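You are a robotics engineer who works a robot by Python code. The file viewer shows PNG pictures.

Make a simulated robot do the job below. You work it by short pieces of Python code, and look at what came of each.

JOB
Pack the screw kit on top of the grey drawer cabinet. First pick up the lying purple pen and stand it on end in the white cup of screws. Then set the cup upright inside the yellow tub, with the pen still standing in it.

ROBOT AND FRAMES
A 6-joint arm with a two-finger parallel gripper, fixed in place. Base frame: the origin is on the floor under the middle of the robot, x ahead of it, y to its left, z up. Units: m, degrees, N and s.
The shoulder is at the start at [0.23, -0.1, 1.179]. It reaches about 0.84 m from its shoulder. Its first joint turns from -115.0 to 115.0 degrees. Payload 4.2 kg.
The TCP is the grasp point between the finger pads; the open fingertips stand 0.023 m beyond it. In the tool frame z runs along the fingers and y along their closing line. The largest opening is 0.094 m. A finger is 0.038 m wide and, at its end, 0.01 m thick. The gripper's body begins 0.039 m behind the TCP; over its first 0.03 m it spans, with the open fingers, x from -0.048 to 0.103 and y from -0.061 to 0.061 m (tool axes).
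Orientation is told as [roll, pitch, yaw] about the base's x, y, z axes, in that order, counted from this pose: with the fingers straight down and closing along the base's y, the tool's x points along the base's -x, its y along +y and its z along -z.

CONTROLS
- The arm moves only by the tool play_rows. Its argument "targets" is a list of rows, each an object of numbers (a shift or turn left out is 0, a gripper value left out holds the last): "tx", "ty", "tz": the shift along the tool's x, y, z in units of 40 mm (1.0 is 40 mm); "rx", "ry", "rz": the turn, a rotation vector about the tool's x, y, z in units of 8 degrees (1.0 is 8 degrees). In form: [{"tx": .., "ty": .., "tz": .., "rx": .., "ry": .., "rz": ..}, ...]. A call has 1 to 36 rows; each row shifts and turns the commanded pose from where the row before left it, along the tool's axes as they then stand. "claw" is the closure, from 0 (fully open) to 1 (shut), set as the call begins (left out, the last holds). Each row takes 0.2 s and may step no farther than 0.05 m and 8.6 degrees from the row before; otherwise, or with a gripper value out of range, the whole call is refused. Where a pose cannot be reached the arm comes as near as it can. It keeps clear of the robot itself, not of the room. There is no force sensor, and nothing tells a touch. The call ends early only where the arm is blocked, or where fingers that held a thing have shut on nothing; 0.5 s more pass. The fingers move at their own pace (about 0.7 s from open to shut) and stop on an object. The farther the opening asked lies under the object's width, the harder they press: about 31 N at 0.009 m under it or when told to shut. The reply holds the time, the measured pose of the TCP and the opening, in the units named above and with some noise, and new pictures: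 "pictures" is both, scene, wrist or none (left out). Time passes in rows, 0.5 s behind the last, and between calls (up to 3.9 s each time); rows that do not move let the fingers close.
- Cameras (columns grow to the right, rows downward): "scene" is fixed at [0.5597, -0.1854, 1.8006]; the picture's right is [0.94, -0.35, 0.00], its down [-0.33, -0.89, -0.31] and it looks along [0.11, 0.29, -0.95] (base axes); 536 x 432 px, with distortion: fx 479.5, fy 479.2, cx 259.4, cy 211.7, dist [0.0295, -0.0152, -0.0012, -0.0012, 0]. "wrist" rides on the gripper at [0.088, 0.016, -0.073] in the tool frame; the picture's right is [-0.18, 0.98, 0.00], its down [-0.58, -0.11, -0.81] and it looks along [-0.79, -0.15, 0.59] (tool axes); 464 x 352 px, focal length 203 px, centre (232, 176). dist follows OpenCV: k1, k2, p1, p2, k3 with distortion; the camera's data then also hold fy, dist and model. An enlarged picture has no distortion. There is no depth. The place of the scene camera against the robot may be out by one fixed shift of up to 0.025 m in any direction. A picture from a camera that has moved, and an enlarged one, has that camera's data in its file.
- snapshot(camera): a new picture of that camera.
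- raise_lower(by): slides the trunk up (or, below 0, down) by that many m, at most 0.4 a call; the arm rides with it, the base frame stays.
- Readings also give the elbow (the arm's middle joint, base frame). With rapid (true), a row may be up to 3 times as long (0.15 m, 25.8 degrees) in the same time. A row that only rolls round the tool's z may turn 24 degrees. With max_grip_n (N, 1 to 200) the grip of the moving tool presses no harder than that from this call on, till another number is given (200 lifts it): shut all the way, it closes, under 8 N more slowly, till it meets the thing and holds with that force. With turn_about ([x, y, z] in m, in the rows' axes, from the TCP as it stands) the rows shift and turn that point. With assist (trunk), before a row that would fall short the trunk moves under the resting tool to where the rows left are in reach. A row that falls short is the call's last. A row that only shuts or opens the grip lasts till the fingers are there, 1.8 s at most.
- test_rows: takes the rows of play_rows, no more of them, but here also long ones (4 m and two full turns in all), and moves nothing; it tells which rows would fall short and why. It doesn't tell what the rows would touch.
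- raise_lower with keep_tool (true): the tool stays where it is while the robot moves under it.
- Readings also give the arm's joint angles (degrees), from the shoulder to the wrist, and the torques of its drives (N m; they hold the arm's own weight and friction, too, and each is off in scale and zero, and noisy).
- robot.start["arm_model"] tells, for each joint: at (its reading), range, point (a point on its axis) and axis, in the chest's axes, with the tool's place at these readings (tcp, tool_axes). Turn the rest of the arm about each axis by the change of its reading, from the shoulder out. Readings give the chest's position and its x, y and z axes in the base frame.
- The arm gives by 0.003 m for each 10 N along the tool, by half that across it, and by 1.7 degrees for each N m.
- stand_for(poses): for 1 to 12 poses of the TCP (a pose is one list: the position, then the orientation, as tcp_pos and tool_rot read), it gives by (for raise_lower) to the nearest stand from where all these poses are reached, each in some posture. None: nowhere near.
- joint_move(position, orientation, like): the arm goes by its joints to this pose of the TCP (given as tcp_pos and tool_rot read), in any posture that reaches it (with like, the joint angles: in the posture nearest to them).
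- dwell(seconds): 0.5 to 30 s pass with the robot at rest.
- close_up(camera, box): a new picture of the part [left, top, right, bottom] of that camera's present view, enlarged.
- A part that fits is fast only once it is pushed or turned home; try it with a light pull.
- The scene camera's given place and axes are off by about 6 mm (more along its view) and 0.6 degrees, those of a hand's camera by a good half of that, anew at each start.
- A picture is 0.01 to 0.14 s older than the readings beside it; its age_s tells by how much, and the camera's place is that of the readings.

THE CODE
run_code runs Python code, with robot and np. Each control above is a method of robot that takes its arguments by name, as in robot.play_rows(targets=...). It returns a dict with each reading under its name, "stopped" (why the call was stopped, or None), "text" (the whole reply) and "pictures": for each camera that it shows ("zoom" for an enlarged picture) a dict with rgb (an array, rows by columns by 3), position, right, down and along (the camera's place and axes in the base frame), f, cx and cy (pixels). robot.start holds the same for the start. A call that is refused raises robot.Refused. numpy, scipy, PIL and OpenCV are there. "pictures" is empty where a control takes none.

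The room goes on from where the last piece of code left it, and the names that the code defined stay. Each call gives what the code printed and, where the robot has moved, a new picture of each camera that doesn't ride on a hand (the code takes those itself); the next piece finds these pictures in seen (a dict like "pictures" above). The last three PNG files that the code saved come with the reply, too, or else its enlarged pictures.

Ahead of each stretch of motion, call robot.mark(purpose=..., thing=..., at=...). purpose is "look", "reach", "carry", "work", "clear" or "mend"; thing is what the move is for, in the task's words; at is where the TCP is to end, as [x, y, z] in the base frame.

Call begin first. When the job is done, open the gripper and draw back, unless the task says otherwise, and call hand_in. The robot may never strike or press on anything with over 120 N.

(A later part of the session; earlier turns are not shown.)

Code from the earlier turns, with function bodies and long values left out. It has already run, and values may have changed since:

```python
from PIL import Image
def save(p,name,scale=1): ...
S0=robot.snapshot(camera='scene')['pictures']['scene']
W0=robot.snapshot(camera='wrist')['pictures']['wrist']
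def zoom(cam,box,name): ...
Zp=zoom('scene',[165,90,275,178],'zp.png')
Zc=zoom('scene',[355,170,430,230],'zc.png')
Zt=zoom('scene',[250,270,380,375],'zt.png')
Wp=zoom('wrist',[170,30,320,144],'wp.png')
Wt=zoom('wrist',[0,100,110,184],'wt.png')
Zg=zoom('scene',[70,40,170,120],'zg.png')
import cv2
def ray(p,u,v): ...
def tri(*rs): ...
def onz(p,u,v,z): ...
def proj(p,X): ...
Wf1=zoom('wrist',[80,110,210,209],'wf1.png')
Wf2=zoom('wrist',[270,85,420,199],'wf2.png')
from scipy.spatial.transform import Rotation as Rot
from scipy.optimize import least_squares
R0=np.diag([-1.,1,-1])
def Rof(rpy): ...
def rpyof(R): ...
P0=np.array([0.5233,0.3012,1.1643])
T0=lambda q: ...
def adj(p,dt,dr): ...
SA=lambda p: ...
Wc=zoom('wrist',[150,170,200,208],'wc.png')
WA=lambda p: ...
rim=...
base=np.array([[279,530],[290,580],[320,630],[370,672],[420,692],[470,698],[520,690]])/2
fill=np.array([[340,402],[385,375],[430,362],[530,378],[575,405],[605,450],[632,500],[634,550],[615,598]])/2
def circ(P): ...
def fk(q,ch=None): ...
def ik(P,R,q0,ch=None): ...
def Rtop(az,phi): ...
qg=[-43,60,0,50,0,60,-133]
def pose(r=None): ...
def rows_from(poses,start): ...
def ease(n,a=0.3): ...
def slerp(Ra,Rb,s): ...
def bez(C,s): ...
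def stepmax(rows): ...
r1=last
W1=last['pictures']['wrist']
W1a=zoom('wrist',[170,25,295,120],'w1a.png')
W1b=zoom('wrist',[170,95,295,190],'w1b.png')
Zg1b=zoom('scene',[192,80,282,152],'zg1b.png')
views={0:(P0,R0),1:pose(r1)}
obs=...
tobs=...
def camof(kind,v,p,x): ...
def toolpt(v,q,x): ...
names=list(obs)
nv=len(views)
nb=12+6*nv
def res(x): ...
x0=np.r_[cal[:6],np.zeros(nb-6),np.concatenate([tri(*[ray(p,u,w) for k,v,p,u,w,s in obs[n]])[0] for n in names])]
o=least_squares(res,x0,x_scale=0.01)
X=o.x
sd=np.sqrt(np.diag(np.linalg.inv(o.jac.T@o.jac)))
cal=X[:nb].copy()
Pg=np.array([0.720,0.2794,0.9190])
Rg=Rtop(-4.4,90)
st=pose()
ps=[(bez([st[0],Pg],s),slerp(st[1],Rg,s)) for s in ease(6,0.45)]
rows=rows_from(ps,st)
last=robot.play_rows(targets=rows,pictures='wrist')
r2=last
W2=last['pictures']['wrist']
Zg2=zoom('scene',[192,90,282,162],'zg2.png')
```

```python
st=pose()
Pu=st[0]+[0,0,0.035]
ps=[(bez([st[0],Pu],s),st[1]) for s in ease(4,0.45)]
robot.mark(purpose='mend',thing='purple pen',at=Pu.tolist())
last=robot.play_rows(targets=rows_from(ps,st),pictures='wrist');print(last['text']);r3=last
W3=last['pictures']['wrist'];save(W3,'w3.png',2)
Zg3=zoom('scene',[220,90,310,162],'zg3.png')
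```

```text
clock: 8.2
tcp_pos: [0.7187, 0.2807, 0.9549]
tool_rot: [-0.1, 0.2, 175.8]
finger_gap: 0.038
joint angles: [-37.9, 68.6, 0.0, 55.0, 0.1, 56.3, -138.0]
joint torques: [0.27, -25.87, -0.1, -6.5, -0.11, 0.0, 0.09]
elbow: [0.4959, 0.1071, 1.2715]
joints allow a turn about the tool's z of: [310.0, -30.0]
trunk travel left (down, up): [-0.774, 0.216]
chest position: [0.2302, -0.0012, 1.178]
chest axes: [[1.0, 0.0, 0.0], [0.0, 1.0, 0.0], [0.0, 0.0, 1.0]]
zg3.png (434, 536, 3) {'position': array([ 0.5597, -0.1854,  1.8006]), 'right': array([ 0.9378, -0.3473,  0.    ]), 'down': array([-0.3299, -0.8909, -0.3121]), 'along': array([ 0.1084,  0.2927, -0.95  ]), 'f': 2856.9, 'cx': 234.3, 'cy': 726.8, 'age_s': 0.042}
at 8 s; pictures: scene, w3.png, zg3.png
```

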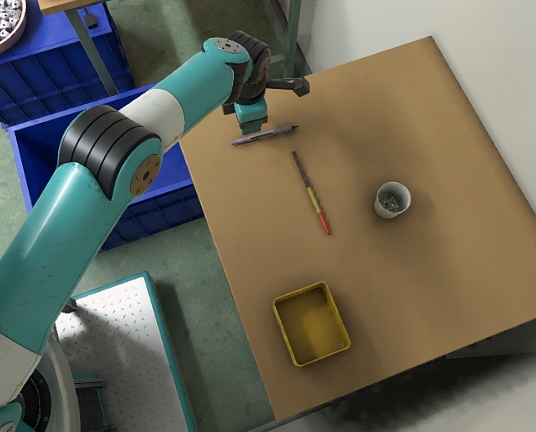

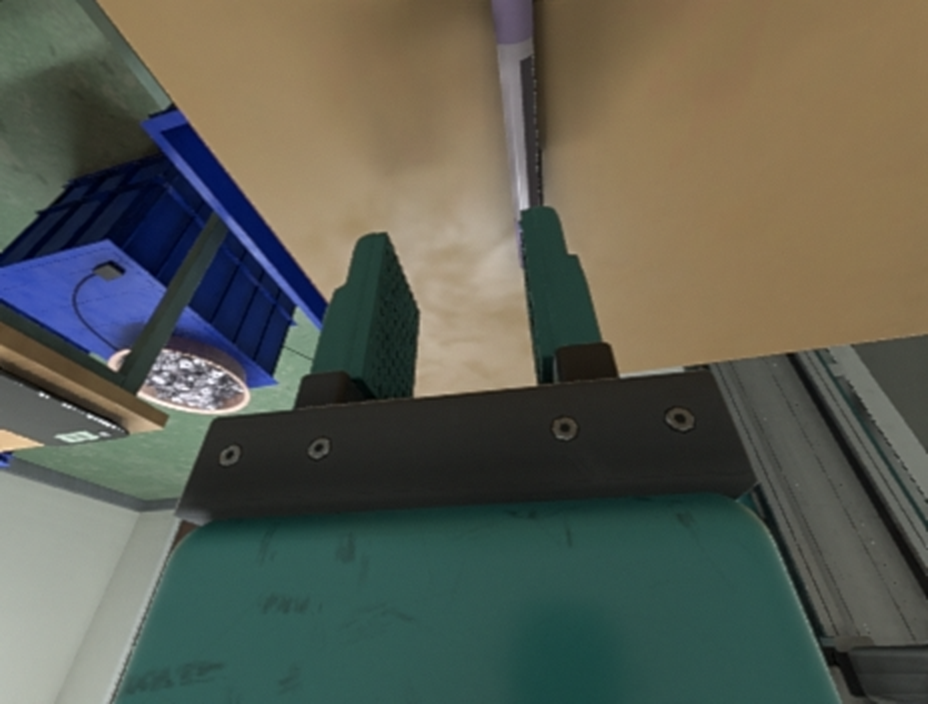

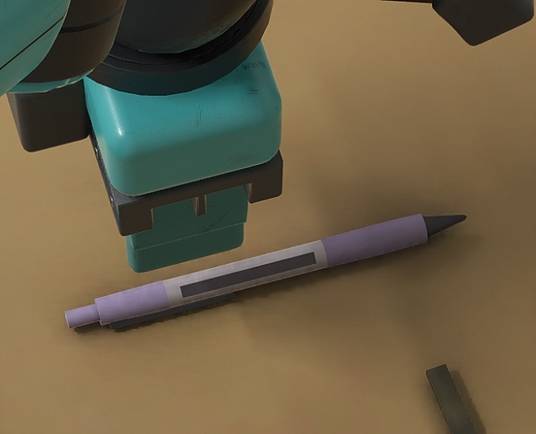

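```python
SA=lambda p:adj(p,cal[:3],cal[3:6])
b=onz(SA(Zg3),66.5,319.5,0.8996);t=onz(SA(Zg3),467,217,0.8993);print(b,t,np.linalg.norm(t-b))
print('while pressed',onz(SA(Zg2),234.5,318.5,0.8996))
u=(t-b)/np.linalg.norm(t-b);az=np.degrees(np.arctan2(u[1],u[0]));print(az)
def WAd(p,r):
    R=pose(r)[1];return adj(p,R@cal[6:9],R@cal[9:12])
print(onz(WAd(W3,r3),528/2,58/2,0.9035),onz(SA(Zg3),314.5,257.5,0.9035))
for L in[0.106,0.1,0.095]:
  for ph in[90,87,85]:
    P=b+u*L;P[2]=0.9195
    print(L,ph,P,ik(P,Rtop(az,ph),qg))
```

```text
[0.6749 0.2601 0.8996] [0.8186 0.2495 0.8993] 0.1441075292473022
while pressed [0.6754 0.2602 0.8996]
-4.2015027588299585
[0.7621 0.2502 0.9035] [0.7624 0.2511 0.9035]
0.106 90 [0.7806 0.2523 0.9195] (array([ -32.6,   84.7,    0. ,   26.7,   -0. ,   68.6, -143.2]), 0.0)
0.106 87 [0.7806 0.2523 0.9195] (array([ -33.6,   81.1,    0. ,   34.7,    3.9,   61.8, -145.7]), 0.0)
0.106 85 [0.7806 0.2523 0.9195] (array([ -34.2,   79.4,    0. ,   38.5,    5.9,   58.1, -146.7]), 0.0)
0.1 90 [0.7746 0.2527 0.9195] (array([ -33. ,   82.1,    0. ,   32.4,   -0. ,   65.5, -142.8]), 0.0)
0.1 87 [0.7746 0.2527 0.9195] (array([ -33.9,   79.3,    0. ,   38.6,    3.7,   59.7, -145.1]), 0.0)
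0.1 85 [0.7746 0.2527 0.9195] (array([ -34.5,   77.8,    0. ,   42. ,    5.6,   56.2, -146.1]), 0.0)
0.095 90 [0.7696 0.2531 0.9195] (array([ -33.2,   80.4,    0. ,   36. ,   -0. ,   63.6, -142.6]), 0.0)
0.095 87 [0.7696 0.2531 0.9195] (array([ -34.2,   78. ,    0. ,   41.5,    3.5,   58.1, -144.7]), 0.0)
0.095 85 [0.7696 0.2531 0.9195] (array([ -34.7,   76.6,    0. ,   44.5,    5.4,   54.8, -145.6]), 0.0)
at 8 s; pictures: none, as the robot has not moved
```

```python
st=pose()
Pg=np.array([0.7746,0.2523,0.9192]);Rg=Rtop(-4.2,90)
ps=[(bez([st[0],[Pg[0]-0.01,Pg[1],0.958],[Pg[0],Pg[1],0.95],Pg],s),slerp(st[1],Rg,s)) for s in ease(9,0.4)]
rows=rows_from(ps,st);print(robot.test_rows(targets=rows)['text'])
robot.mark(purpose='reach',thing='purple pen',at=Pg.tolist())
last=robot.play_rows(targets=rows,pictures='wrist');print(last['text']);r4=last
W4=last['pictures']['wrist'];save(W4,'w4.png',2)
Zg4=zoom('scene',[220,90,310,162],'zg4.png')
```

```text
every row is in reach
clock: 10.3
tcp_pos: [0.7727, 0.2508, 0.9191]
tool_rot: [-0.1, 0.1, 175.8]
finger_gap: 0.038
joint angles: [-33.0, 80.8, 0.0, 35.1, 0.0, 64.0, -143.0]
joint torques: [-0.02, -27.48, 0.06, -7.34, -0.03, -0.06, 0.12]
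elbow: [0.5266, 0.0905, 1.2008]
joints allow a turn about the tool's z of: [310.0, -30.0]
trunk travel left (down, up): [-0.774, 0.216]
chest position: [0.2303, -0.0012, 1.178]
chest axes: [[1.0, 0.0, -0.0001], [0.0, 1.0, 0.0], [0.0001, 0.0, 1.0]]
zg4.png (434, 536, 3) {'position': array([ 0.5597, -0.1854,  1.8006]), 'right': array([ 0.9378, -0.3473,  0.    ]), 'down': array([-0.3299, -0.8909, -0.3121]), 'along': array([ 0.1084,  0.2927, -0.95  ]), 'f': 2856.9, 'cx': 234.3, 'cy': 726.8, 'age_s': 0.046}
at 10 s; pictures: scene, w4.png, zg4.png
```

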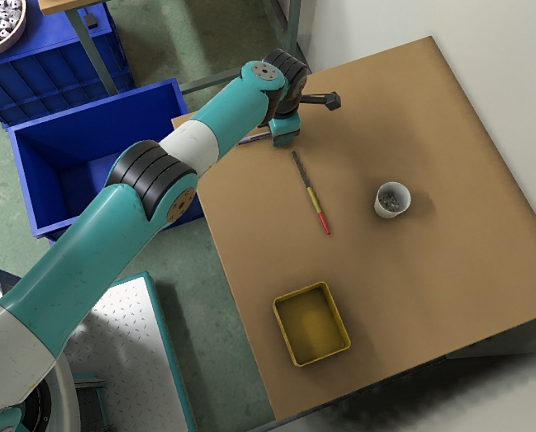

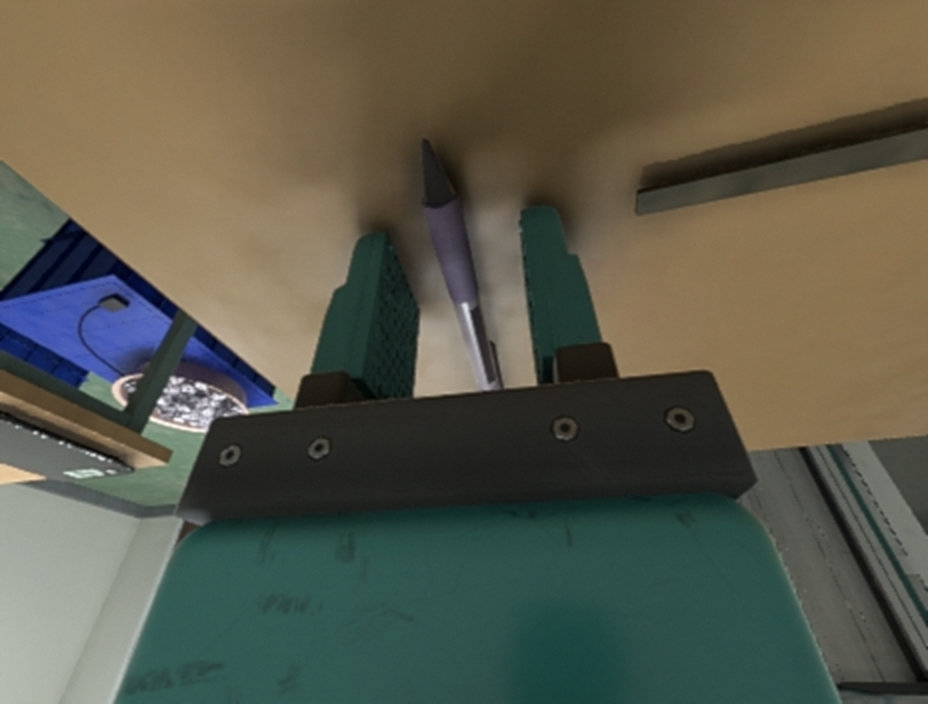

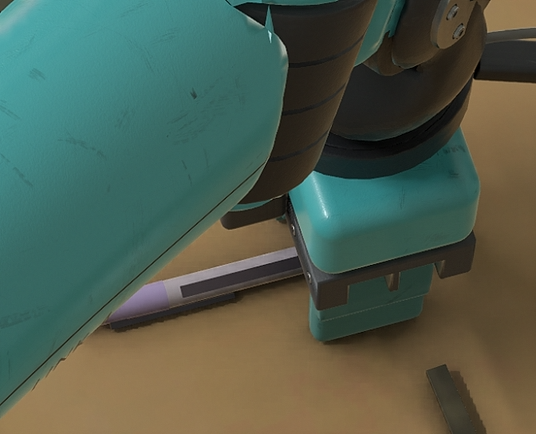

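```python
last=robot.play_rows(targets=[{}],claw=1.0,max_grip_n=10,pictures='wrist');print(last['text']);r5=last
W5=last['pictures']['wrist']
W5a=zoom('wrist',[135,60,325,204],'w5a.png')
ZT=0.895
print('base',circ(np.array([onz(SA(Zc),*q,ZT) for q in base])))
for h in[0.05,0.056,0.06]: print(h,circ(np.array([onz(SA(Zc),*q,ZT+h) for q in rim])))
Zc5=zoom('scene',[355,170,430,230],'zc5.png')
```

```text
clock: 12.8
tcp_pos: [0.773, 0.2513, 0.9194]
tool_rot: [-0.1, 0.2, 175.6]
finger_gap: 0.0088
joint angles: [-33.0, 80.9, 0.0, 34.8, 0.0, 64.0, -142.6]
joint torques: [0.44, -26.63, 0.32, -7.67, -0.16, 0.15, 0.14]
elbow: [0.5233, 0.0924, 1.1975]
joints allow a turn about the tool's z of: [310.0, -30.0]
trunk travel left (down, up): [-0.774, 0.216]
chest position: [0.2303, -0.0012, 1.178]
chest axes: [[1.0, 0.0, -0.0001], [0.0, 1.0, 0.0], [0.0001, 0.0, 1.0]]
w5a.png (352, 464, 3) {'position': array([0.858 , 0.2291, 0.9914]), 'right': array([-0.2584, -0.966 , -0.0027]), 'down': array([-0.5739,  0.1513,  0.8049]), 'along': array([-0.7771,  0.2095, -0.5935]), 'f': 495.3, 'cx': 236.9, 'cy': 283.5, 'age_s': 0.051}
base (array([0.9171, 0.0269, 0.0237]), np.float64(4.388982121592347e-05))
0.05 (array([0.919 , 0.0285, 0.0313]), np.float64(0.00028834759094156087))
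0.056 (array([0.9165, 0.0271, 0.0311]), np.float64(0.0002862987251013964))
0.06 (array([0.9149, 0.0262, 0.0309]), np.float64(0.00028493281452955654))
zc5.png (434, 536, 3) {'position': array([ 0.5597, -0.1854,  1.8006]), 'right': array([ 0.9378, -0.3473,  0.    ]), 'down': array([-0.3299, -0.8909, -0.3121]), 'along': array([ 0.1084,  0.2927, -0.95  ]), 'f': 3442.8, 'cx': -686.2, 'cy': 300.4, 'age_s': 0.051}
at 13 s; pictures: scene, w5a.png, zc5.png
```

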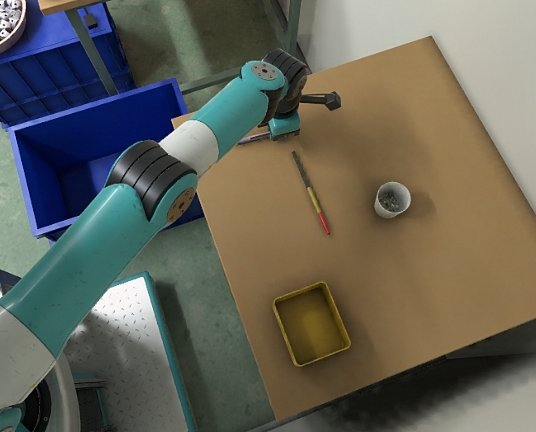

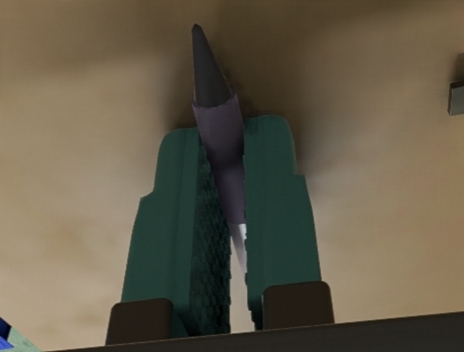

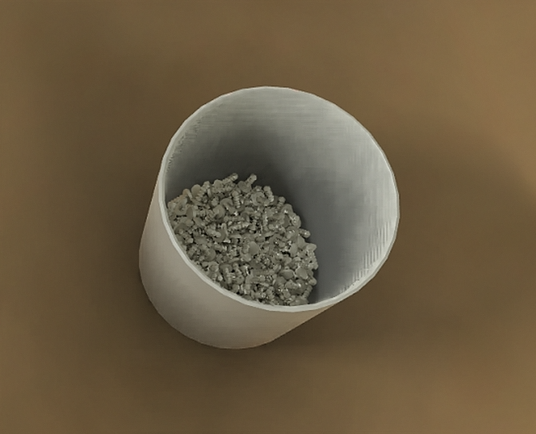

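```python
st=pose()
CUP=np.array([0.917,0.027]);AZ=-10
Ri=Rtop(AZ,15);foot_t=np.array([-0.098,0,0.0195])
Fpre=np.array([0.860,0.050,0.975]);Ppre=Fpre-Ri@foot_t;print(Ppre)
ps=[]
for s in ease(18,0.3):
    sr=np.clip((s-0.07)/0.93,0,1);sr=0.5*sr+0.5*sr*sr*(3-2*sr)
    ps.append((bez([st[0],st[0]+[-0.005,-0.005,0.14],[0.83,0.12,1.085],Ppre],s),slerp(st[1],Ri,sr)))
rows=rows_from(ps,st);print(stepmax(rows));print(np.array([p+r@foot_t for p,r in ps]).T)
tr=robot.test_rows(targets=rows)['text'];print(tr)
if 'every row' in tr:
    robot.mark(purpose='carry',thing='purple pen',at=[0.935,0.024,1.003])
    last=robot.play_rows(targets=rows,pictures='wrist');print(last['text']);r6=last
    W6=last['pictures']['wrist'];save(W6,'w6.png',2)
    W6a=zoom('wrist',[135,60,325,204],'w6a.png')
    Z6=zoom('scene',[310,130,450,242],'z6.png')
```

```text
[0.8664 0.0489 1.0747]
(np.float64(0.02282540241757601), np.float64(7.14014042390294))
[[0.6752 0.6751 0.6758 0.6788 0.6846 0.6931 0.7044 0.7182 0.7343 0.7522
  0.7713 0.7909 0.8102 0.8279 0.8423 0.8523 0.8581 0.86  ]
 [0.2587 0.2577 0.2549 0.2495 0.2408 0.2292 0.2154 0.1996 0.1822 0.1637
  0.1443 0.1245 0.1048 0.0863 0.0707 0.0592 0.0523 0.05  ]
 [0.9038 0.9159 0.9324 0.9478 0.9611 0.9708 0.9771 0.9807 0.9824 0.9827
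  0.9823 0.9814 0.9803 0.979  0.9776 0.9763 0.9754 0.975 ]]
every row is in reach
clock: 16.8
tcp_pos: [0.8688, 0.0497, 1.0749]
tool_rot: [-0.2, 74.7, 170.2]
finger_gap: 0.0088
joint angles: [-26.6, 55.9, 0.0, 90.9, 41.5, -30.2, -144.9]
joint torques: [-0.21, -22.92, -0.04, -5.72, 1.14, -0.92, 0.08]
elbow: [0.5106, 0.0405, 1.3434]
joints allow a turn about the tool's z of: [310.0, -20.0]
trunk travel left (down, up): [-0.774, 0.216]
chest position: [0.2303, -0.0012, 1.178]
chest axes: [[1.0, 0.0, -0.0001], [0.0, 1.0, 0.0], [0.0001, 0.0, 1.0]]
w6a.png (352, 464, 3) {'position': array([0.8181, 0.041 , 1.1769]), 'right': array([-0.2176, -0.9596, -0.1782]), 'down': array([-0.8993,  0.2681, -0.3455]), 'along': array([ 0.3793,  0.0851, -0.9214]), 'f': 495.3, 'cx': 236.9, 'cy': 283.5, 'age_s': 0.042}
z6.png (434, 536, 3) {'position': array([ 0.5597, -0.1854,  1.8006]), 'right': array([ 0.9378, -0.3473,  0.    ]), 'down': array([-0.3299, -0.8909, -0.3121]), 'along': array([ 0.1084,  0.2927, -0.95  ]), 'f': 1842.3, 'cx': -194.2, 'cy': 315.5, 'age_s': 0.042}
at 17 s; pictures: scene, w6.png, w6a.png, z6.png
```

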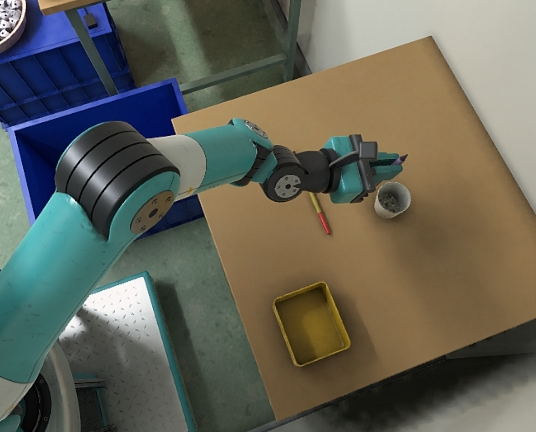

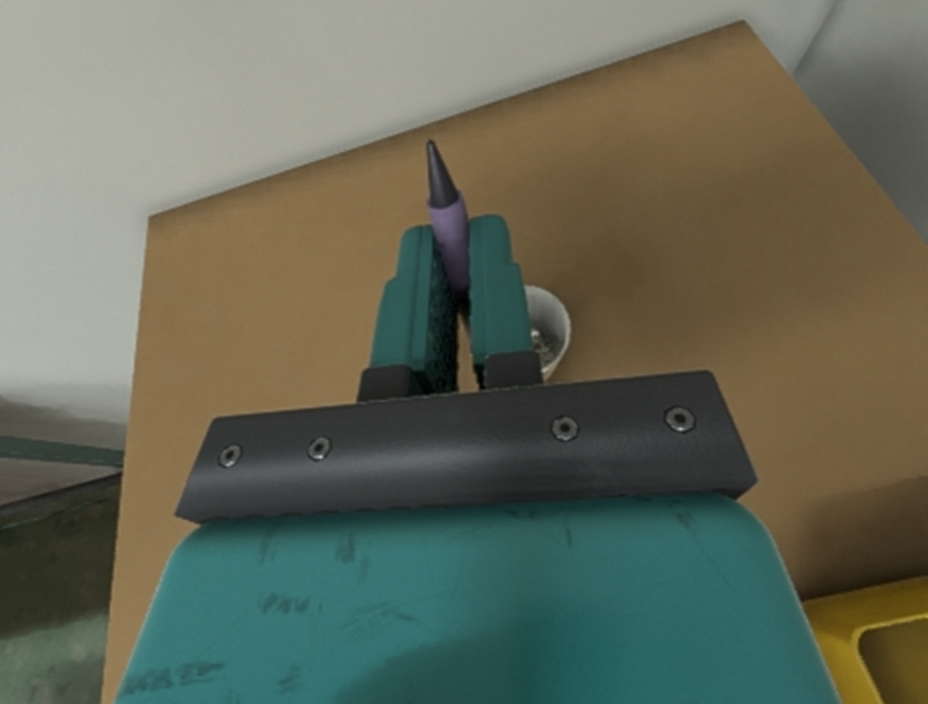

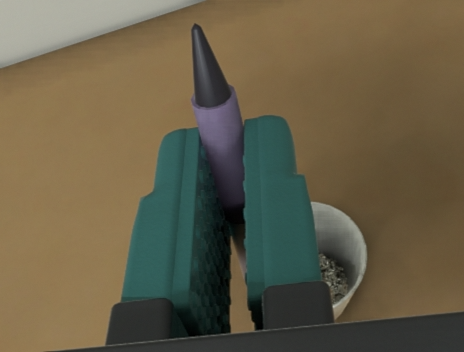

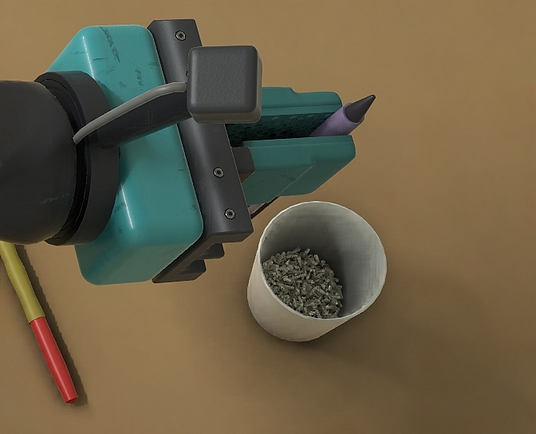

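```python
W6c=zoom('wrist',[232,136,312,196],'w6c.png');save(W6c,'w6c.png',2)
Z6c=zoom('scene',[350,148,440,220],'z6c.png');save(Z6c,'z6c.png',2)
W6d=zoom('wrist',[330,0,410,60],'w6d.png')
```

```text
w6c.png (352, 464, 3) {'position': array([0.8181, 0.041 , 1.1769]), 'right': array([-0.2176, -0.9596, -0.1782]), 'down': array([-0.8993,  0.2681, -0.3455]), 'along': array([ 0.3793,  0.0851, -0.9214]), 'f': 1176.4, 'cx': 0.0, 'cy': 234.0, 'age_s': 0.042}
z6c.png (434, 536, 3) {'position': array([ 0.5597, -0.1854,  1.8006]), 'right': array([ 0.9378, -0.3473,  0.    ]), 'down': array([-0.3299, -0.8909, -0.3121]), 'along': array([ 0.1084,  0.2927, -0.95  ]), 'f': 2867.4, 'cx': -541.5, 'cy': 382.0, 'age_s': 0.042}
w6d.png (352, 464, 3) {'position': array([0.8181, 0.041 , 1.1769]), 'right': array([-0.2176, -0.9596, -0.1782]), 'down': array([-0.8993,  0.2681, -0.3455]), 'along': array([ 0.3793,  0.0851, -0.9214]), 'f': 1176.4, 'cx': -568.4, 'cy': 1020.8, 'age_s': 0.042}
at 17 s; pictures: w6c.png, z6c.png, w6d.png
```

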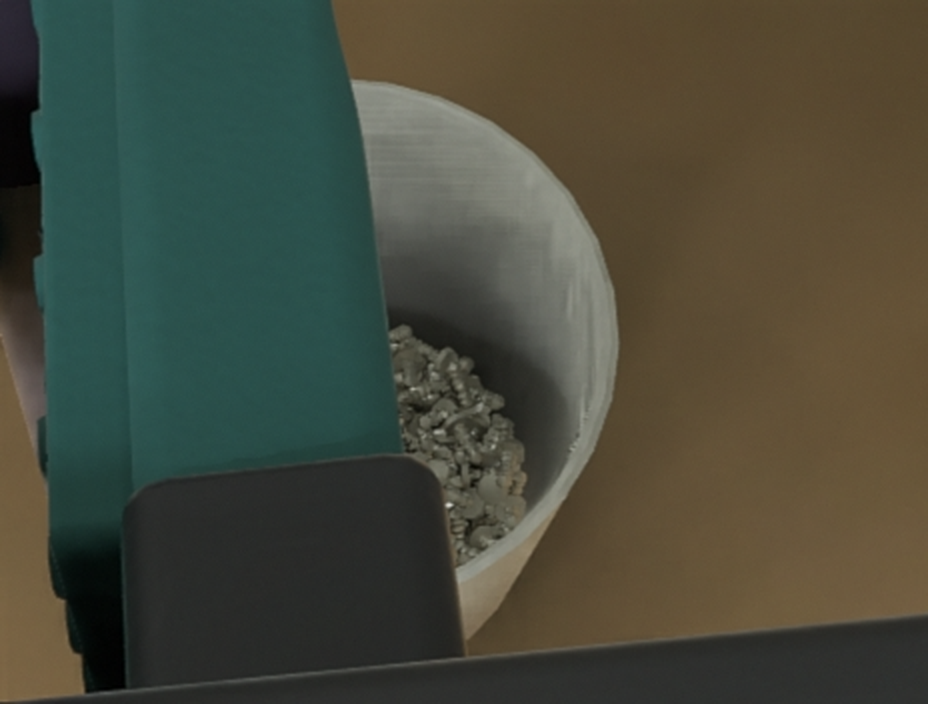

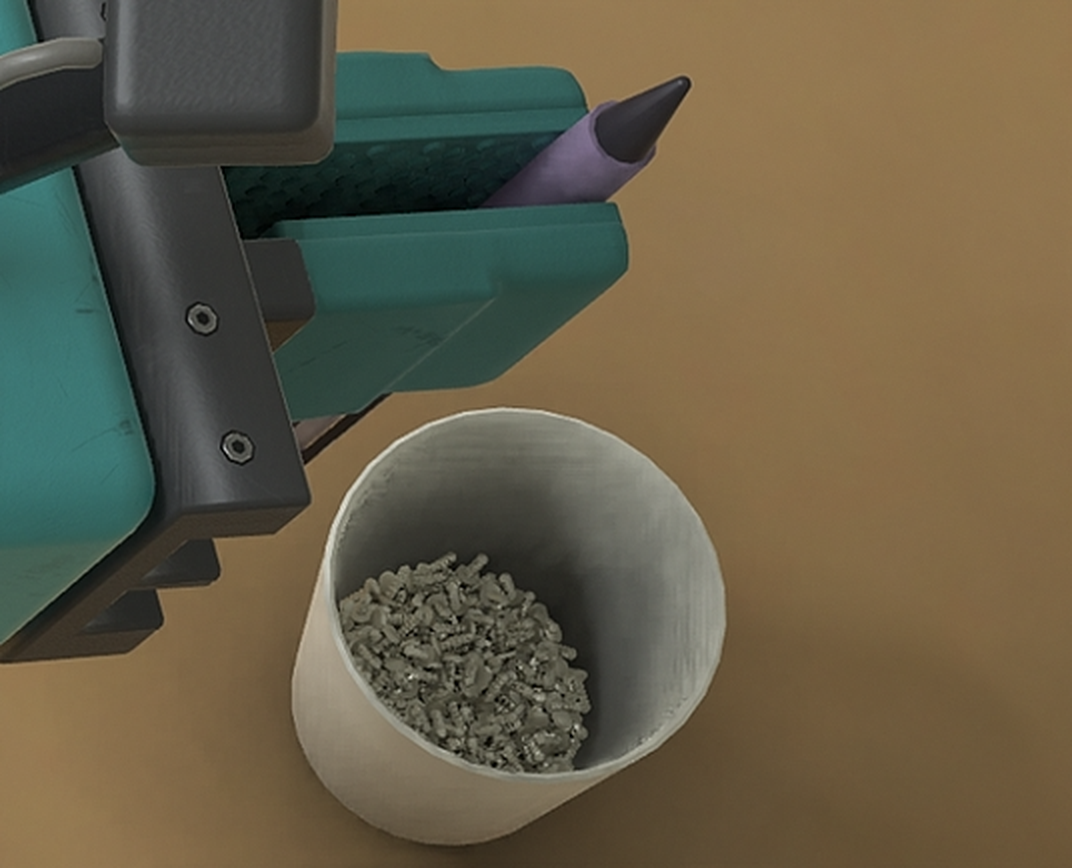

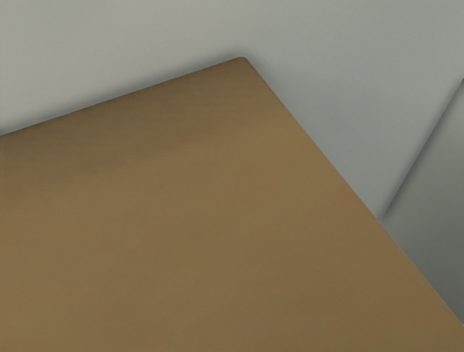

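```python
views={0:(P0,R0),1:pose(r1),2:pose(r4),3:pose(r6)}
obs['tipB']=[('s',0,Zg3,467,217,1.5),('w',2,W4,424/2,139/2,0.7)]
obs['farL']=[('s',0,S0,431,36,1),('w',3,W6,149/2,216/2,1)]
tp={'sc1':[('w',3,W6,282.3,213.8,.5),('s',3,Z6c,101,159.3,1)],'sc2':[('w',3,W6,339.8,209.3,.5),('s',3,Z6c,118.3,223.3,1)],
'sc3':[('w',3,W6,159.3,223.8,.5),('s',3,Z6,180,36,1)],'ptip':[('w',3,W6a,196,25,1.2),('s',3,Z6c,343.5,40,1.5)]}
tp0={'sc1':[0.025,0.02,-0.03],'sc2':[0.025,0.04,-0.03],'sc3':[0.025,-0.02,-0.03],'ptip':[0.046,0,0.0195]}
rimW=np.array([[360,80],[410,86],[470,110],[530,152],[575,202],[602,250],[618,320],[614,390],[595,450],[565,500],[520,548],[465,581]])/2
fillW=np.array([[400,328],[450,349],[475,372],[503,400],[523,450],[526,490]])/2
rimW0=np.array([[160,249],[200,261],[222,277]]);baseW0=np.array([(190,114),(220,130)])
names=list(obs);tn=list(tp);nv=len(views);nb=12+6*nv;n1=nb+3*len(names);n2=n1+3*len(tn)
def res(x):
    r=[]
    for i,n in enumerate(names):
        X=x[nb+3*i:nb+3*i+3]
        for k,v,p,u,w,s in obs[n]: r+=list((proj(camof(k,v,p,x),X)-[u,w])/s)
    for i,n in enumerate(tn):
        q=x[n1+3*i:n1+3*i+3]
        for k,v,p,u,w,s in tp[n]: r+=list((proj(camof(k,v,p,x),toolpt(v,q,x))-[u,w])/s)
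    for k,v,p,q,u,w,s in tobs: r+=list((proj(camof(k,v,p,x),toolpt(v,q,x))-[u,w])/s)
    cx,cy,zt,h,rb,rr=x[n2:n2+6]
    for k,v,p,pts,z,rad,s in[('s',0,Zc,rim,zt+h,rr,.0003),('s',0,Zc,base,zt+.0005,rb,.0003),('w',3,W6c,rimW,zt+h,rr,.0003),('w',0,Wc,rimW0,zt+h,rr,.0015),('w',0,Wc,baseW0,zt,rb,.0015)]:
        c=camof(k,v,p,x);r+=[(np.linalg.norm(onz(c,*q,z)[:2]-[cx,cy])-rad)/s for q in pts]
    for n in('tip','button','tipB'): r.append((x[nb+3*names.index(n)+2]-zt-0.005)/0.0005)
    r.append((x[nb+3*names.index('farL')+2]-zt)/0.002);r.append((zt-0.895)/0.0007)
    r+=list(x[:3]/0.015)+list(x[3:6]/np.radians(0.4))+list(x[6:9]/0.0025)+list(x[9:12]/np.radians(0.25))
    for v in range(nv): r+=list(x[12+6*v:15+6*v]/0.0005)+list(x[15+6*v:18+6*v]/np.radians(0.1))
    return np.array(r)
x0=np.r_[cal[:12],np.zeros(nb-12),np.concatenate([tri(*[ray(p,u,w) for k,v,p,u,w,s in obs[n]])[0] for n in names]),np.concatenate([tp0[n] for n in tn]),0.917,0.027,0.895,0.055,0.0237,0.031]
o=least_squares(res,x0,x_scale=0.01);X=o.x;print(o.cost,len(o.fun),X[:nb]);sd=np.sqrt(np.diag(np.linalg.inv(o.jac.T@o.jac)))
for i,n in enumerate(names+tn): print(n,X[nb+3*i:nb+3*i+3],sd[nb+3*i:nb+3*i+3])
print('cup',X[n2:],sd[n2:]);cal=X[:nb].copy();CUP=X[n2:n2+2].copy();ZT=X[n2+2];HC=X[n2+3]
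cs=camof('s',0,Zc5,cal);cw=camof('w',3,W6c,cal)
for h in[0.004,0.007,0.01,0.013,0.016]:
    print(h,np.array([np.linalg.norm(onz(cs,*q,ZT+h)[:2]-CUP) for q in fill]),np.array([np.linalg.norm(onz(cw,*q,ZT+h)[:2]-CUP) for q in fillW]))
def ortho(c,z,half=0.035,n=420):
    g=np.linspace(-half,half,n);xx,yy=np.meshgrid(g,-g);P=np.stack([CUP[0]+xx,CUP[1]+yy,np.full_like(xx,z)],-1)
    uv=proj(c,P).astype(np.float32);return cv2.remap(np.asarray(c['rgb']),uv[...,0],uv[...,1],cv2.INTER_CUBIC),uv
Image.fromarray(np.hstack([ortho(cs,ZT+0.009,0.028,560)[0],ortho(cw,ZT+0.009,0.028,560)[0]])).save('or.png')
for h in np.arange(0,0.03,0.002):
    a,ua=ortho(cs,ZT+h);bb,ub=ortho(cw,ZT+h)
    m=(ub[...,0]>204)&(ub[...,0]<240)&(ub[...,1]>190)&(ub[...,1]<225)
    f=lambda i:(lambda g:cv2.GaussianBlur(g,(0,0),1.5)-cv2.GaussianBlur(g,(0,0),10))(i.mean(2))
    print(round(h,3),round(np.corrcoef(f(a)[m],f(bb)[m])[0,1],2),end='; ')
```

```text
199.4480346960845 181 [ 0.0119  0.0103 -0.0228  0.008  -0.0048 -0.0023  0.0023 -0.002  -0.0036
 -0.0202 -0.0084  0.0081 -0.     -0.0009 -0.0005 -0.0022  0.0006  0.0014
 -0.0004  0.0002 -0.0002  0.0004 -0.0001  0.0003 -0.     -0.0002 -0.
 -0.      0.     -0.0001  0.0005  0.0009  0.0012  0.002   0.0014 -0.0064]
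tip [0.7576 0.2765 0.8989] [0.0005 0.0005 0.0007]
button [0.6145 0.2885 0.8992] [0.0006 0.0006 0.0007]
lab0 [0.6544 0.2852 0.9035] [0.0006 0.0005 0.0007]
lab1 [0.702  0.2812 0.9034] [0.0005 0.0005 0.0007]
corner [0.5784 0.3601 0.8913] [0.0012 0.0012 0.0028]
t0 [ 0.6395 -0.071   0.9391] [0.0015 0.0017 0.0025]
t1 [ 0.733  -0.0732  0.939 ] [0.0017 0.0016 0.0028]
t2 [ 0.7313 -0.1877  0.9347] [0.0017 0.0018 0.0029]
t3 [ 0.6374 -0.1855  0.9356] [0.0015 0.0018 0.0026]
tipB [0.8176 0.2497 0.8989] [0.0005 0.0006 0.0007]
farL [1.1793 0.353  0.8949] [0.0028 0.0026 0.002 ]
sc1 [ 0.0169  0.0206 -0.0455] [0.0011 0.0004 0.0008]
sc2 [ 0.0196  0.0395 -0.0473] [0.0008 0.0004 0.0007]
sc3 [-0.0344 -0.0627 -0.0171] [0.0033 0.002  0.0019]
ptip [0.0426 0.0013 0.0169] [0.0007 0.0004 0.0011]
cup [0.9143 0.0276 0.894  0.0526 0.0243 0.031 ] [0.0008 0.0006 0.0006 0.0008 0.0004 0.0001]
0.004 [0.0228 0.0227 0.023  0.0233 0.0236 0.0226 0.0234 0.0233 0.0226] [0.0227 0.0228 0.0225 0.0229 0.0227 0.0225]
0.007 [0.0226 0.022  0.022  0.0218 0.0221 0.0213 0.0224 0.0226 0.0223] [0.0215 0.0218 0.0216 0.0223 0.0224 0.0224]
0.01 [0.0224 0.0214 0.021  0.0204 0.0207 0.02   0.0214 0.0219 0.0222] [0.0203 0.0209 0.0208 0.0217 0.0222 0.0225]
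0.013 [0.0223 0.0209 0.0201 0.019  0.0193 0.0188 0.0204 0.0214 0.0221] [0.0192 0.0199 0.0201 0.0212 0.022  0.0225]
0.016 [0.0223 0.0204 0.0192 0.0176 0.0179 0.0175 0.0196 0.0209 0.0221] [0.018  0.019  0.0194 0.0207 0.0219 0.0226]
0.0 0.14; 0.002 0.16; 0.004 0.17; 0.006 0.15; 0.008 0.13; 0.01 0.14; 0.012 0.04; 0.014 -0.01; 0.016 -0.03; 0.018 0.05; 0.02 0.11; 0.022 0.05; 0.024 0.01; 0.026 0.02; 0.028 0.07;
at 17 s; pictures: or.png
```

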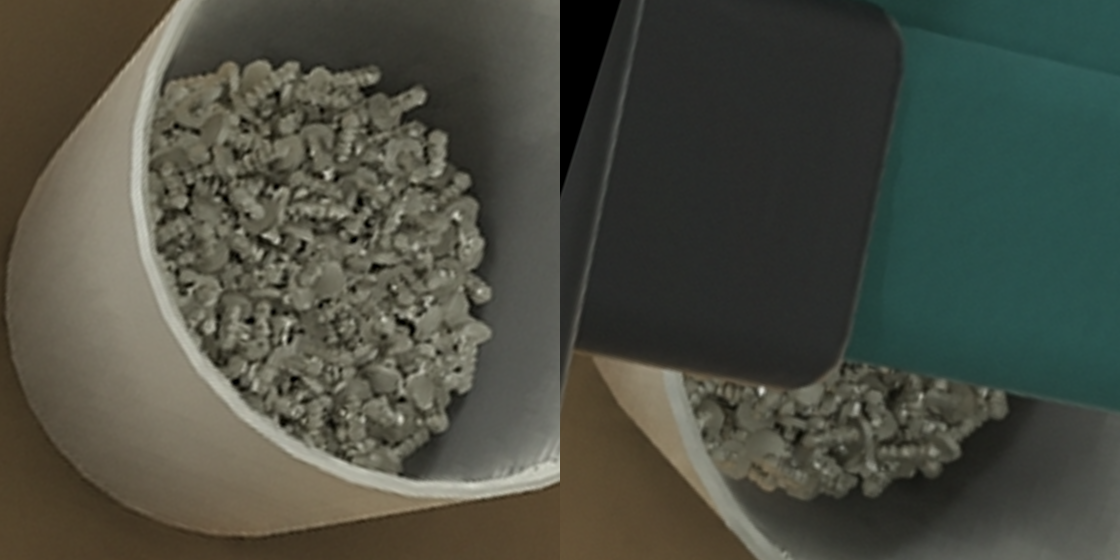

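```python
tp['sc3']=[('w',3,W6,114.8,227.3,.5),('s',3,Z6,180,36,1)]
o=least_squares(res,x0,x_scale=0.01);X=o.x;print(o.cost,len(o.fun),X[:nb]);sd=np.sqrt(np.diag(np.linalg.inv(o.jac.T@o.jac)))
for i,n in enumerate(names+tn): print(n,X[nb+3*i:nb+3*i+3],sd[nb+3*i:nb+3*i+3])
print('cup',X[n2:],sd[n2:]);cal=X[:nb].copy();CUP=X[n2:n2+2].copy();ZT=X[n2+2];HC=X[n2+3]
cs=camof('s',0,Zc5,cal);cw=camof('w',3,W6c,cal)
for h in[0.004,0.007,0.01,0.013,0.016]:
    print(h,np.array([np.linalg.norm(onz(cs,*q,ZT+h)[:2]-CUP) for q in fill]),np.array([np.linalg.norm(onz(cw,*q,ZT+h)[:2]-CUP) for q in fillW]))
Image.fromarray(np.hstack([ortho(cs,ZT+0.009,0.028,560)[0],ortho(cw,ZT+0.009,0.028,560)[0]])).save('or.png')
for h in np.arange(0,0.03,0.002):
    a,ua=ortho(cs,ZT+h);bb,ub=ortho(cw,ZT+h)
    m=(ub[...,0]>204)&(ub[...,0]<240)&(ub[...,1]>190)&(ub[...,1]<225)
    print(round(h,3),round(np.corrcoef(f(a)[m],f(bb)[m])[0,1],2),end='; ')
print(o.fun.round(1))
```

```text
20.592582283006173 181 [ 0.0153  0.0118 -0.0194  0.0053 -0.0007 -0.0022  0.0011 -0.0001 -0.0036
 -0.0032 -0.0029  0.0005  0.0002 -0.0001 -0.0002  0.0008 -0.0004 -0.0006
 -0.0004  0.0001  0.0002  0.0003  0.0006 -0.0005  0.0001 -0.0001 -0.0001
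 -0.      0.     -0.0001  0.0002  0.0002  0.0003 -0.001  -0.0005  0.0002]
tip [0.7572 0.2765 0.8994] [0.0005 0.0005 0.0007]
button [0.6143 0.2881 0.8998] [0.0006 0.0006 0.0007]
lab0 [0.6542 0.2847 0.9038] [0.0006 0.0005 0.0007]
lab1 [0.7018 0.2809 0.9039] [0.0005 0.0005 0.0007]
corner [0.5774 0.3587 0.8929] [0.0012 0.0012 0.0028]
t0 [ 0.6405 -0.0714  0.9439] [0.0015 0.0017 0.0025]
t1 [ 0.7336 -0.0735  0.943 ] [0.0017 0.0016 0.0028]
t2 [ 0.732  -0.1878  0.9402] [0.0017 0.0018 0.0029]
t3 [ 0.6386 -0.1857  0.9418] [0.0015 0.0018 0.0026]
tipB [0.8172 0.2491 0.8997] [0.0005 0.0006 0.0007]
farL [1.1751 0.3545 0.8949] [0.0028 0.0026 0.002 ]
sc1 [ 0.0247  0.0218 -0.0489] [0.0011 0.0004 0.0008]
sc2 [ 0.0244  0.0394 -0.049 ] [0.0008 0.0004 0.0007]
sc3 [ 0.0232 -0.0397 -0.0478] [0.0015 0.0012 0.001 ]
ptip [0.0407 0.0008 0.0198] [0.0007 0.0004 0.0011]
cup [0.9139 0.0268 0.8947 0.054  0.0239 0.031 ] [0.0008 0.0006 0.0006 0.0008 0.0004 0.0001]
0.004 [0.0229 0.023  0.0233 0.0237 0.024  0.023  0.0238 0.0235 0.0227] [0.0239 0.024  0.0236 0.0239 0.0235 0.023 ]
0.007 [0.0227 0.0223 0.0223 0.0223 0.0226 0.0217 0.0227 0.0228 0.0224] [0.0227 0.023  0.0227 0.0233 0.0231 0.0229]
0.01 [0.0225 0.0216 0.0213 0.0209 0.0212 0.0205 0.0217 0.0221 0.0222] [0.0215 0.022  0.0219 0.0226 0.0228 0.0228]
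0.013 [0.0223 0.0211 0.0204 0.0195 0.0198 0.0192 0.0208 0.0216 0.0221] [0.0203 0.021  0.0211 0.0221 0.0226 0.0228]
0.016 [0.0223 0.0206 0.0195 0.0181 0.0184 0.018  0.0199 0.0211 0.0221] [0.0191 0.0201 0.0204 0.0215 0.0224 0.0229]
0.0 0.06; 0.002 0.0; 0.004 -0.07; 0.006 0.01; 0.008 0.09; 0.01 0.11; 0.012 0.09; 0.014 -0.07; 0.016 -0.15; 0.018 -0.07; 0.02 -0.0; 0.022 0.02; 0.024 -0.01; 0.026 -0.02; 0.028 -0.02; [-0.  -0.  -0.6  0.5 -0.   0.1 -0.  -0.4  0.2  0.4  0.5 -0.2 -0.5  0.2
  0.2  0.4  0.4  0.5  0.   0.1 -0.4  0.3  0.1  0.4 -0.1  0.2  0.8 -0.1
  0.3  0.1  0.3 -0.1 -0.1  0.1  0.1  0.1 -0.5  0.5  0.4  0.4  0.  -0.
 -0.  -0.   0.6 -0.6 -0.7 -0.7  0.5 -0.4 -0.4 -0.5 -0.3 -0.2  0.1 -0.2
  0.2 -0.1  0.1  0.3 -0.   0.   0.1  0.  -0.   0.1  0.1 -0.   0.1  0.1
  0.3 -0.2 -0.5 -0.1 -0.   0.9 -1.1 -1.2 -0.9 -1.   0.2 -1.4 -0.4 -1.4
  1.2 -0.6  0.9  0.5  0.7 -0.7  0.2  0.1 -0.3  0.   0.5  0.9 -1.5  0.
 -0.1  0.  -0.4  0.8  0.2 -0.3  0.   0.5  0.4 -0.5 -0.7 -0.2  0.2  0.6
 -0.1 -0.  -0.1 -0.4 -0.3  0.1  0.3  0.4  0.1 -0.1 -0.4 -0.1  0.8  0.
 -0.7 -0.5 -0.  -0.2 -0.1  0.2  0.3  0.7 -0.4 -0.3  0.5 -0.   0.3 -0.4
 -0.5  0.3  0.1  0.1 -0.5  1.   0.8 -1.3  0.8 -0.1 -0.3  0.4 -0.1 -1.4
 -0.7 -0.7  0.1  0.3 -0.3 -0.3  0.5 -0.2 -0.4 -0.9  0.2  0.3  0.2  0.3
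 -0.3  0.2 -0.3 -0.1 -0.   0.  -0.   0.3  0.4  0.5 -0.6 -0.3  0.1]
at 17 s; pictures: or.png
```

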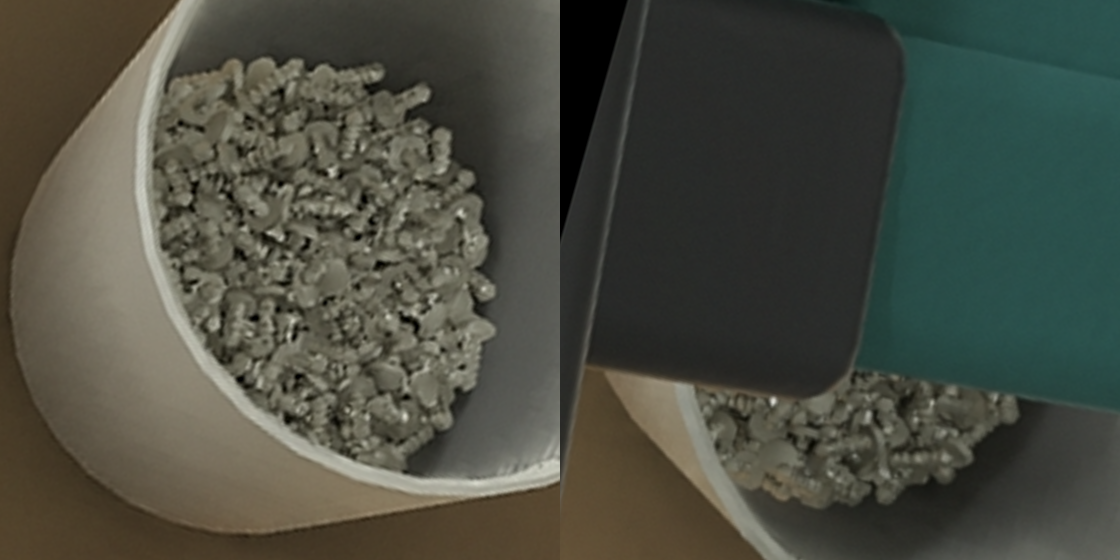

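```python
def camR(p): return np.stack([p['right'],p['down'],p['along']],1)
for r,p in[(robot.start,W0),(r1,W1),(r2,W2),(r3,W3),(r4,W4),(r5,W5),(r5,W5a),(r6,W6),(r6,W6a)]:
    P,R=pose(r);print(R.T@(p['position']-P),np.degrees(Rot.from_matrix(R.T@camR(p)@(R0.T@camR(W0)).T).as_rotvec()),P,fk(r['joint angles'],r['chest position'])[0]-P)
P,R=pose(r5)
for z in[0.8995]:
    T=onz(WAd(W5a,r5),196,25,z);print(T,R.T@(T-P))
    T=onz(WAd(W4,r4),212,69.5,z);print(T,R.T@(T-P))
SA=lambda p:adj(p,cal[:3],cal[3:6])
b=onz(SA(Zg3),66.5,319.5,0.8996);t=onz(SA(Zg3),467,217,0.8996);print(R.T@(b-P),R.T@(t-P))
```

```text
[ 0.0873  0.0154 -0.0726] [-0.  0.  0.] [0.5233 0.3012 1.1643] [ 0.0002 -0.0009  0.0015]
[ 0.0876  0.0169 -0.0722] [-0.0873 -0.0704  0.2127] [0.72   0.2806 0.9746] [-0.0009 -0.0006  0.0013]
[ 0.0879  0.0164 -0.0717] [ 0.0369 -0.1135  0.03  ] [0.7196 0.2814 0.9279] [-0.0007  0.0003 -0.0008]
[ 0.0881  0.0177 -0.0723] [ 0.0182 -0.122  -0.1647] [0.7187 0.2807 0.9549] [-0.001  -0.0026 -0.0015]
[ 0.0871  0.0155 -0.0711] [ 0.0046 -0.0977 -0.0422] [0.7727 0.2508 0.9191] [-0.0005  0.     -0.0009]
[ 0.0867  0.0155 -0.0717] [ 0.0258 -0.1229  0.0194] [0.773  0.2513 0.9194] [ 0.      0.0001 -0.0007]
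[ 0.0867  0.0155 -0.0717] [ 0.0258 -0.1229  0.0194] [0.773  0.2513 0.9194] [ 0.      0.0001 -0.0007]
[ 0.0856  0.0169 -0.0737] [-0.3026 -0.2407  0.1271] [0.8688 0.0497 1.0749] [-0.0009 -0.0012 -0.0018]
[ 0.0856  0.0169 -0.0737] [-0.3026 -0.2407  0.1271] [0.8688 0.0497 1.0749] [-0.0009 -0.0012 -0.0018]
[0.8158 0.2487 0.8995] [ 0.0428 -0.0007  0.0201]
[0.817  0.2494 0.8995] [ 0.0439 -0.0014  0.0201]
[-0.099  -0.0016  0.0195] [ 0.0443 -0.0011  0.02  ]
at 17 s; pictures: none, as the robot has not moved
```

```python
CT=np.array([0.0873,0.0163,-0.0722]);CR=Rot.from_rotvec(np.radians([-0.04,-0.11,0.02])).as_matrix()@R0.T@camR(W0)
def pose2(r):
    P,R=pose(r);p=r['pictures'].get('wrist')
    if p is None: return P,R
    Rc=Rot.from_matrix(camR(p)@CR.T).as_matrix();Pc=p['position']-Rc@CT
    return (P+Pc)/2,slerp(R,Rc,.5)
st=pose2(last);print(st[0],rpyof(st[1]))
foot_t=np.array([-0.100,0,0.0197])
h=np.array([np.cos(np.radians(AZ)),np.sin(np.radians(AZ)),0]);lf=np.array([-h[1],h[0],0]);up=np.array([0,0,1.])
C0=np.r_[CUP,ZT]
F0=st[0]+st[1]@foot_t;F1=C0+0.011*h+0.002*lf+0.016*up
Fs=[bez([F0,C0+0.002*h+0.004*lf+0.088*up,C0+0.013*h+0.002*lf+0.082*up,C0+0.012*h+0.002*lf+0.06*up,F1],s) for s in ease(14,0.35)]
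print(np.array([[(F-C0)@h,(F-C0)@lf,F[2]-ZT] for F in Fs]).T)
ps=[(F-Ri@foot_t,Ri) for F in Fs];rows=rows_from(ps,st)
tr=robot.test_rows(targets=rows)['text'];print(tr)
if 'every row' in tr:
    robot.mark(purpose='carry',thing='purple pen',at=ps[-1][0].tolist())
    last=robot.play_rows(targets=rows,max_grip_n=6,pictures='wrist');print(last['text']);r7=last
    P,R=pose2(last);F=P+R@foot_t;print('foot',(F-C0)@h,(F-C0)@lf,F[2]-ZT)
    W7a=zoom('wrist',[135,60,325,204],'w7a.png')
    Z7=zoom('scene',[355,140,465,228],'z7.png')
```

```text
[0.8677 0.0495 1.0742] [ -0.2627  74.6344 169.9988]
[[-0.0534 -0.0439 -0.0312 -0.0183 -0.0075  0.0002  0.0055  0.0088  0.0106
   0.0113  0.0114  0.0112  0.0111  0.011 ]
 [ 0.0138  0.0121  0.0099  0.0076  0.0057  0.0042  0.0033  0.0026  0.0023
   0.0021  0.002   0.002   0.002   0.002 ]
 [ 0.0785  0.08    0.0815  0.0821  0.0811  0.0783  0.0736  0.067   0.0584
   0.0479  0.0364  0.026   0.0187  0.016 ]]
every row is in reach
clock: 19.9
tcp_pos: [0.931, 0.0258, 1.0116]
tool_rot: [0.2, 75.1, 170.3]
finger_gap: 0.0088
joint angles: [-20.8, 69.4, 0.0, 72.1, 34.4, -29.4, -152.8]
joint torques: [-0.11, -25.48, 0.11, -6.31, 0.97, -1.05, 0.09]
elbow: [0.5495, 0.0179, 1.27]
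joints allow a turn about the tool's z of: [320.0, -20.0]
trunk travel left (down, up): [-0.774, 0.216]
chest position: [0.2303, -0.0012, 1.178]
chest axes: [[1.0, 0.0, -0.0001], [0.0, 1.0, 0.0], [0.0001, 0.0, 1.0]]
foot 0.01079958014467707 0.0020942905831012556 0.01553882844551091
w7a.png (352, 464, 3) {'position': array([0.8828, 0.018 , 1.1152]), 'right': array([-0.2169, -0.96  , -0.1769]), 'down': array([-0.8965,  0.2677, -0.3531]), 'along': array([ 0.3863,  0.0819, -0.9188]), 'f': 495.3, 'cx': 236.9, 'cy': 283.5, 'age_s': 0.048}
z7.png (434, 536, 3) {'position': array([ 0.5597, -0.1854,  1.8006]), 'right': array([ 0.9378, -0.3473,  0.    ]), 'down': array([-0.3299, -0.8909, -0.3121]), 'along': array([ 0.1084,  0.2927, -0.95  ]), 'f': 2347.8, 'cx': -467.6, 'cy': 352.0, 'age_s': 0.049}
at 20 s; pictures: scene, w7a.png, z7.png
```

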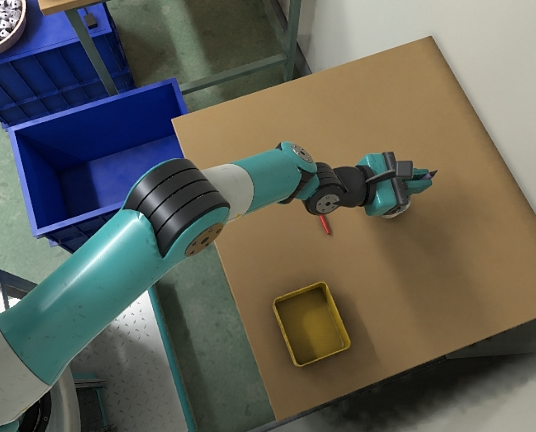

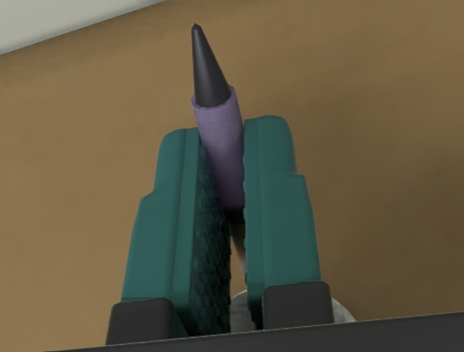

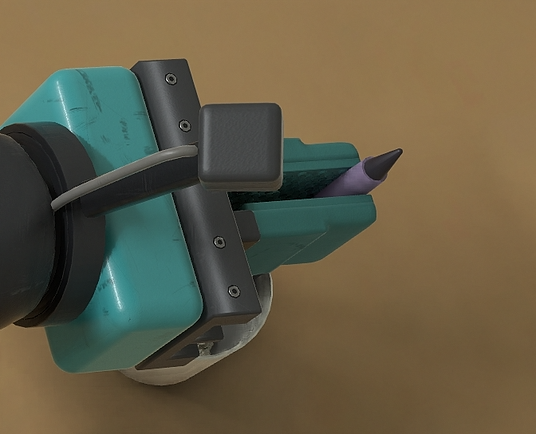

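```python
def rimchk(p,r,pts):
    c=WAd(p,r);return np.array([[(onz(c,*q,ZT+HC)-C0)@h,(onz(c,*q,ZT+HC)-C0)@lf,np.linalg.norm((onz(c,*q,ZT+HC)-C0)[:2])] for q in pts])
print(rimchk(W7a,r7,[(231,297),(246,290),(335,300),(355,320)]))
def tipof(p):
    g=np.asarray(p['rgb']).astype(float)[0:60,160:230];m=(g[...,0]-g[...,2]<22)&(g.mean(2)<95)
    ys,xs=np.nonzero(m);return round(xs[ys<ys.min()+4].mean()+160,1),ys.min(),int(m.sum())
print(tipof(W7a))
def shift(d,n=2,**k):
    st=pose2(last);return robot.play_rows(targets=rows_from([(st[0]+np.array(d)*s,st[1]) for s in ease(n,0.45)],st),pictures='wrist',**k)
last=shift([0,0,-0.005]);print(last['tcp_pos'],last['tool_rot'],last['joint torques'])
P,R=pose2(last);F=P+R@foot_t;print('foot',(F-C0)@h,(F-C0)@lf,F[2]-ZT)
W8a=zoom('wrist',[135,60,325,204],'w8a.png');print(tipof(W8a))
```

```text
[[ 0.0293  0.0154  0.0331]
 [ 0.0314  0.0097  0.0329]
 [ 0.024  -0.0217  0.0323]
 [ 0.016  -0.0275  0.0319]]
(np.float64(196.1), np.int64(25), 508)
[0.9316, 0.0255, 1.0074] [0.3, 75.0, 170.4] [0.07, -25.93, 0.13, -6.5, 0.83, -1.08, 0.09]
foot 0.011045038301773858 0.0013971002695752671 0.011013041950096114
w8a.png (352, 464, 3) {'position': array([0.883 , 0.0171, 1.1105]), 'right': array([-0.2153, -0.9606, -0.1757]), 'down': array([-0.8974,  0.2657, -0.3523]), 'along': array([ 0.3851,  0.0817, -0.9193]), 'f': 495.3, 'cx': 236.9, 'cy': 283.5, 'age_s': 0.04}
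(np.float64(195.9), np.int64(25), 473)
at 21 s; pictures: scene, w8a.png
```

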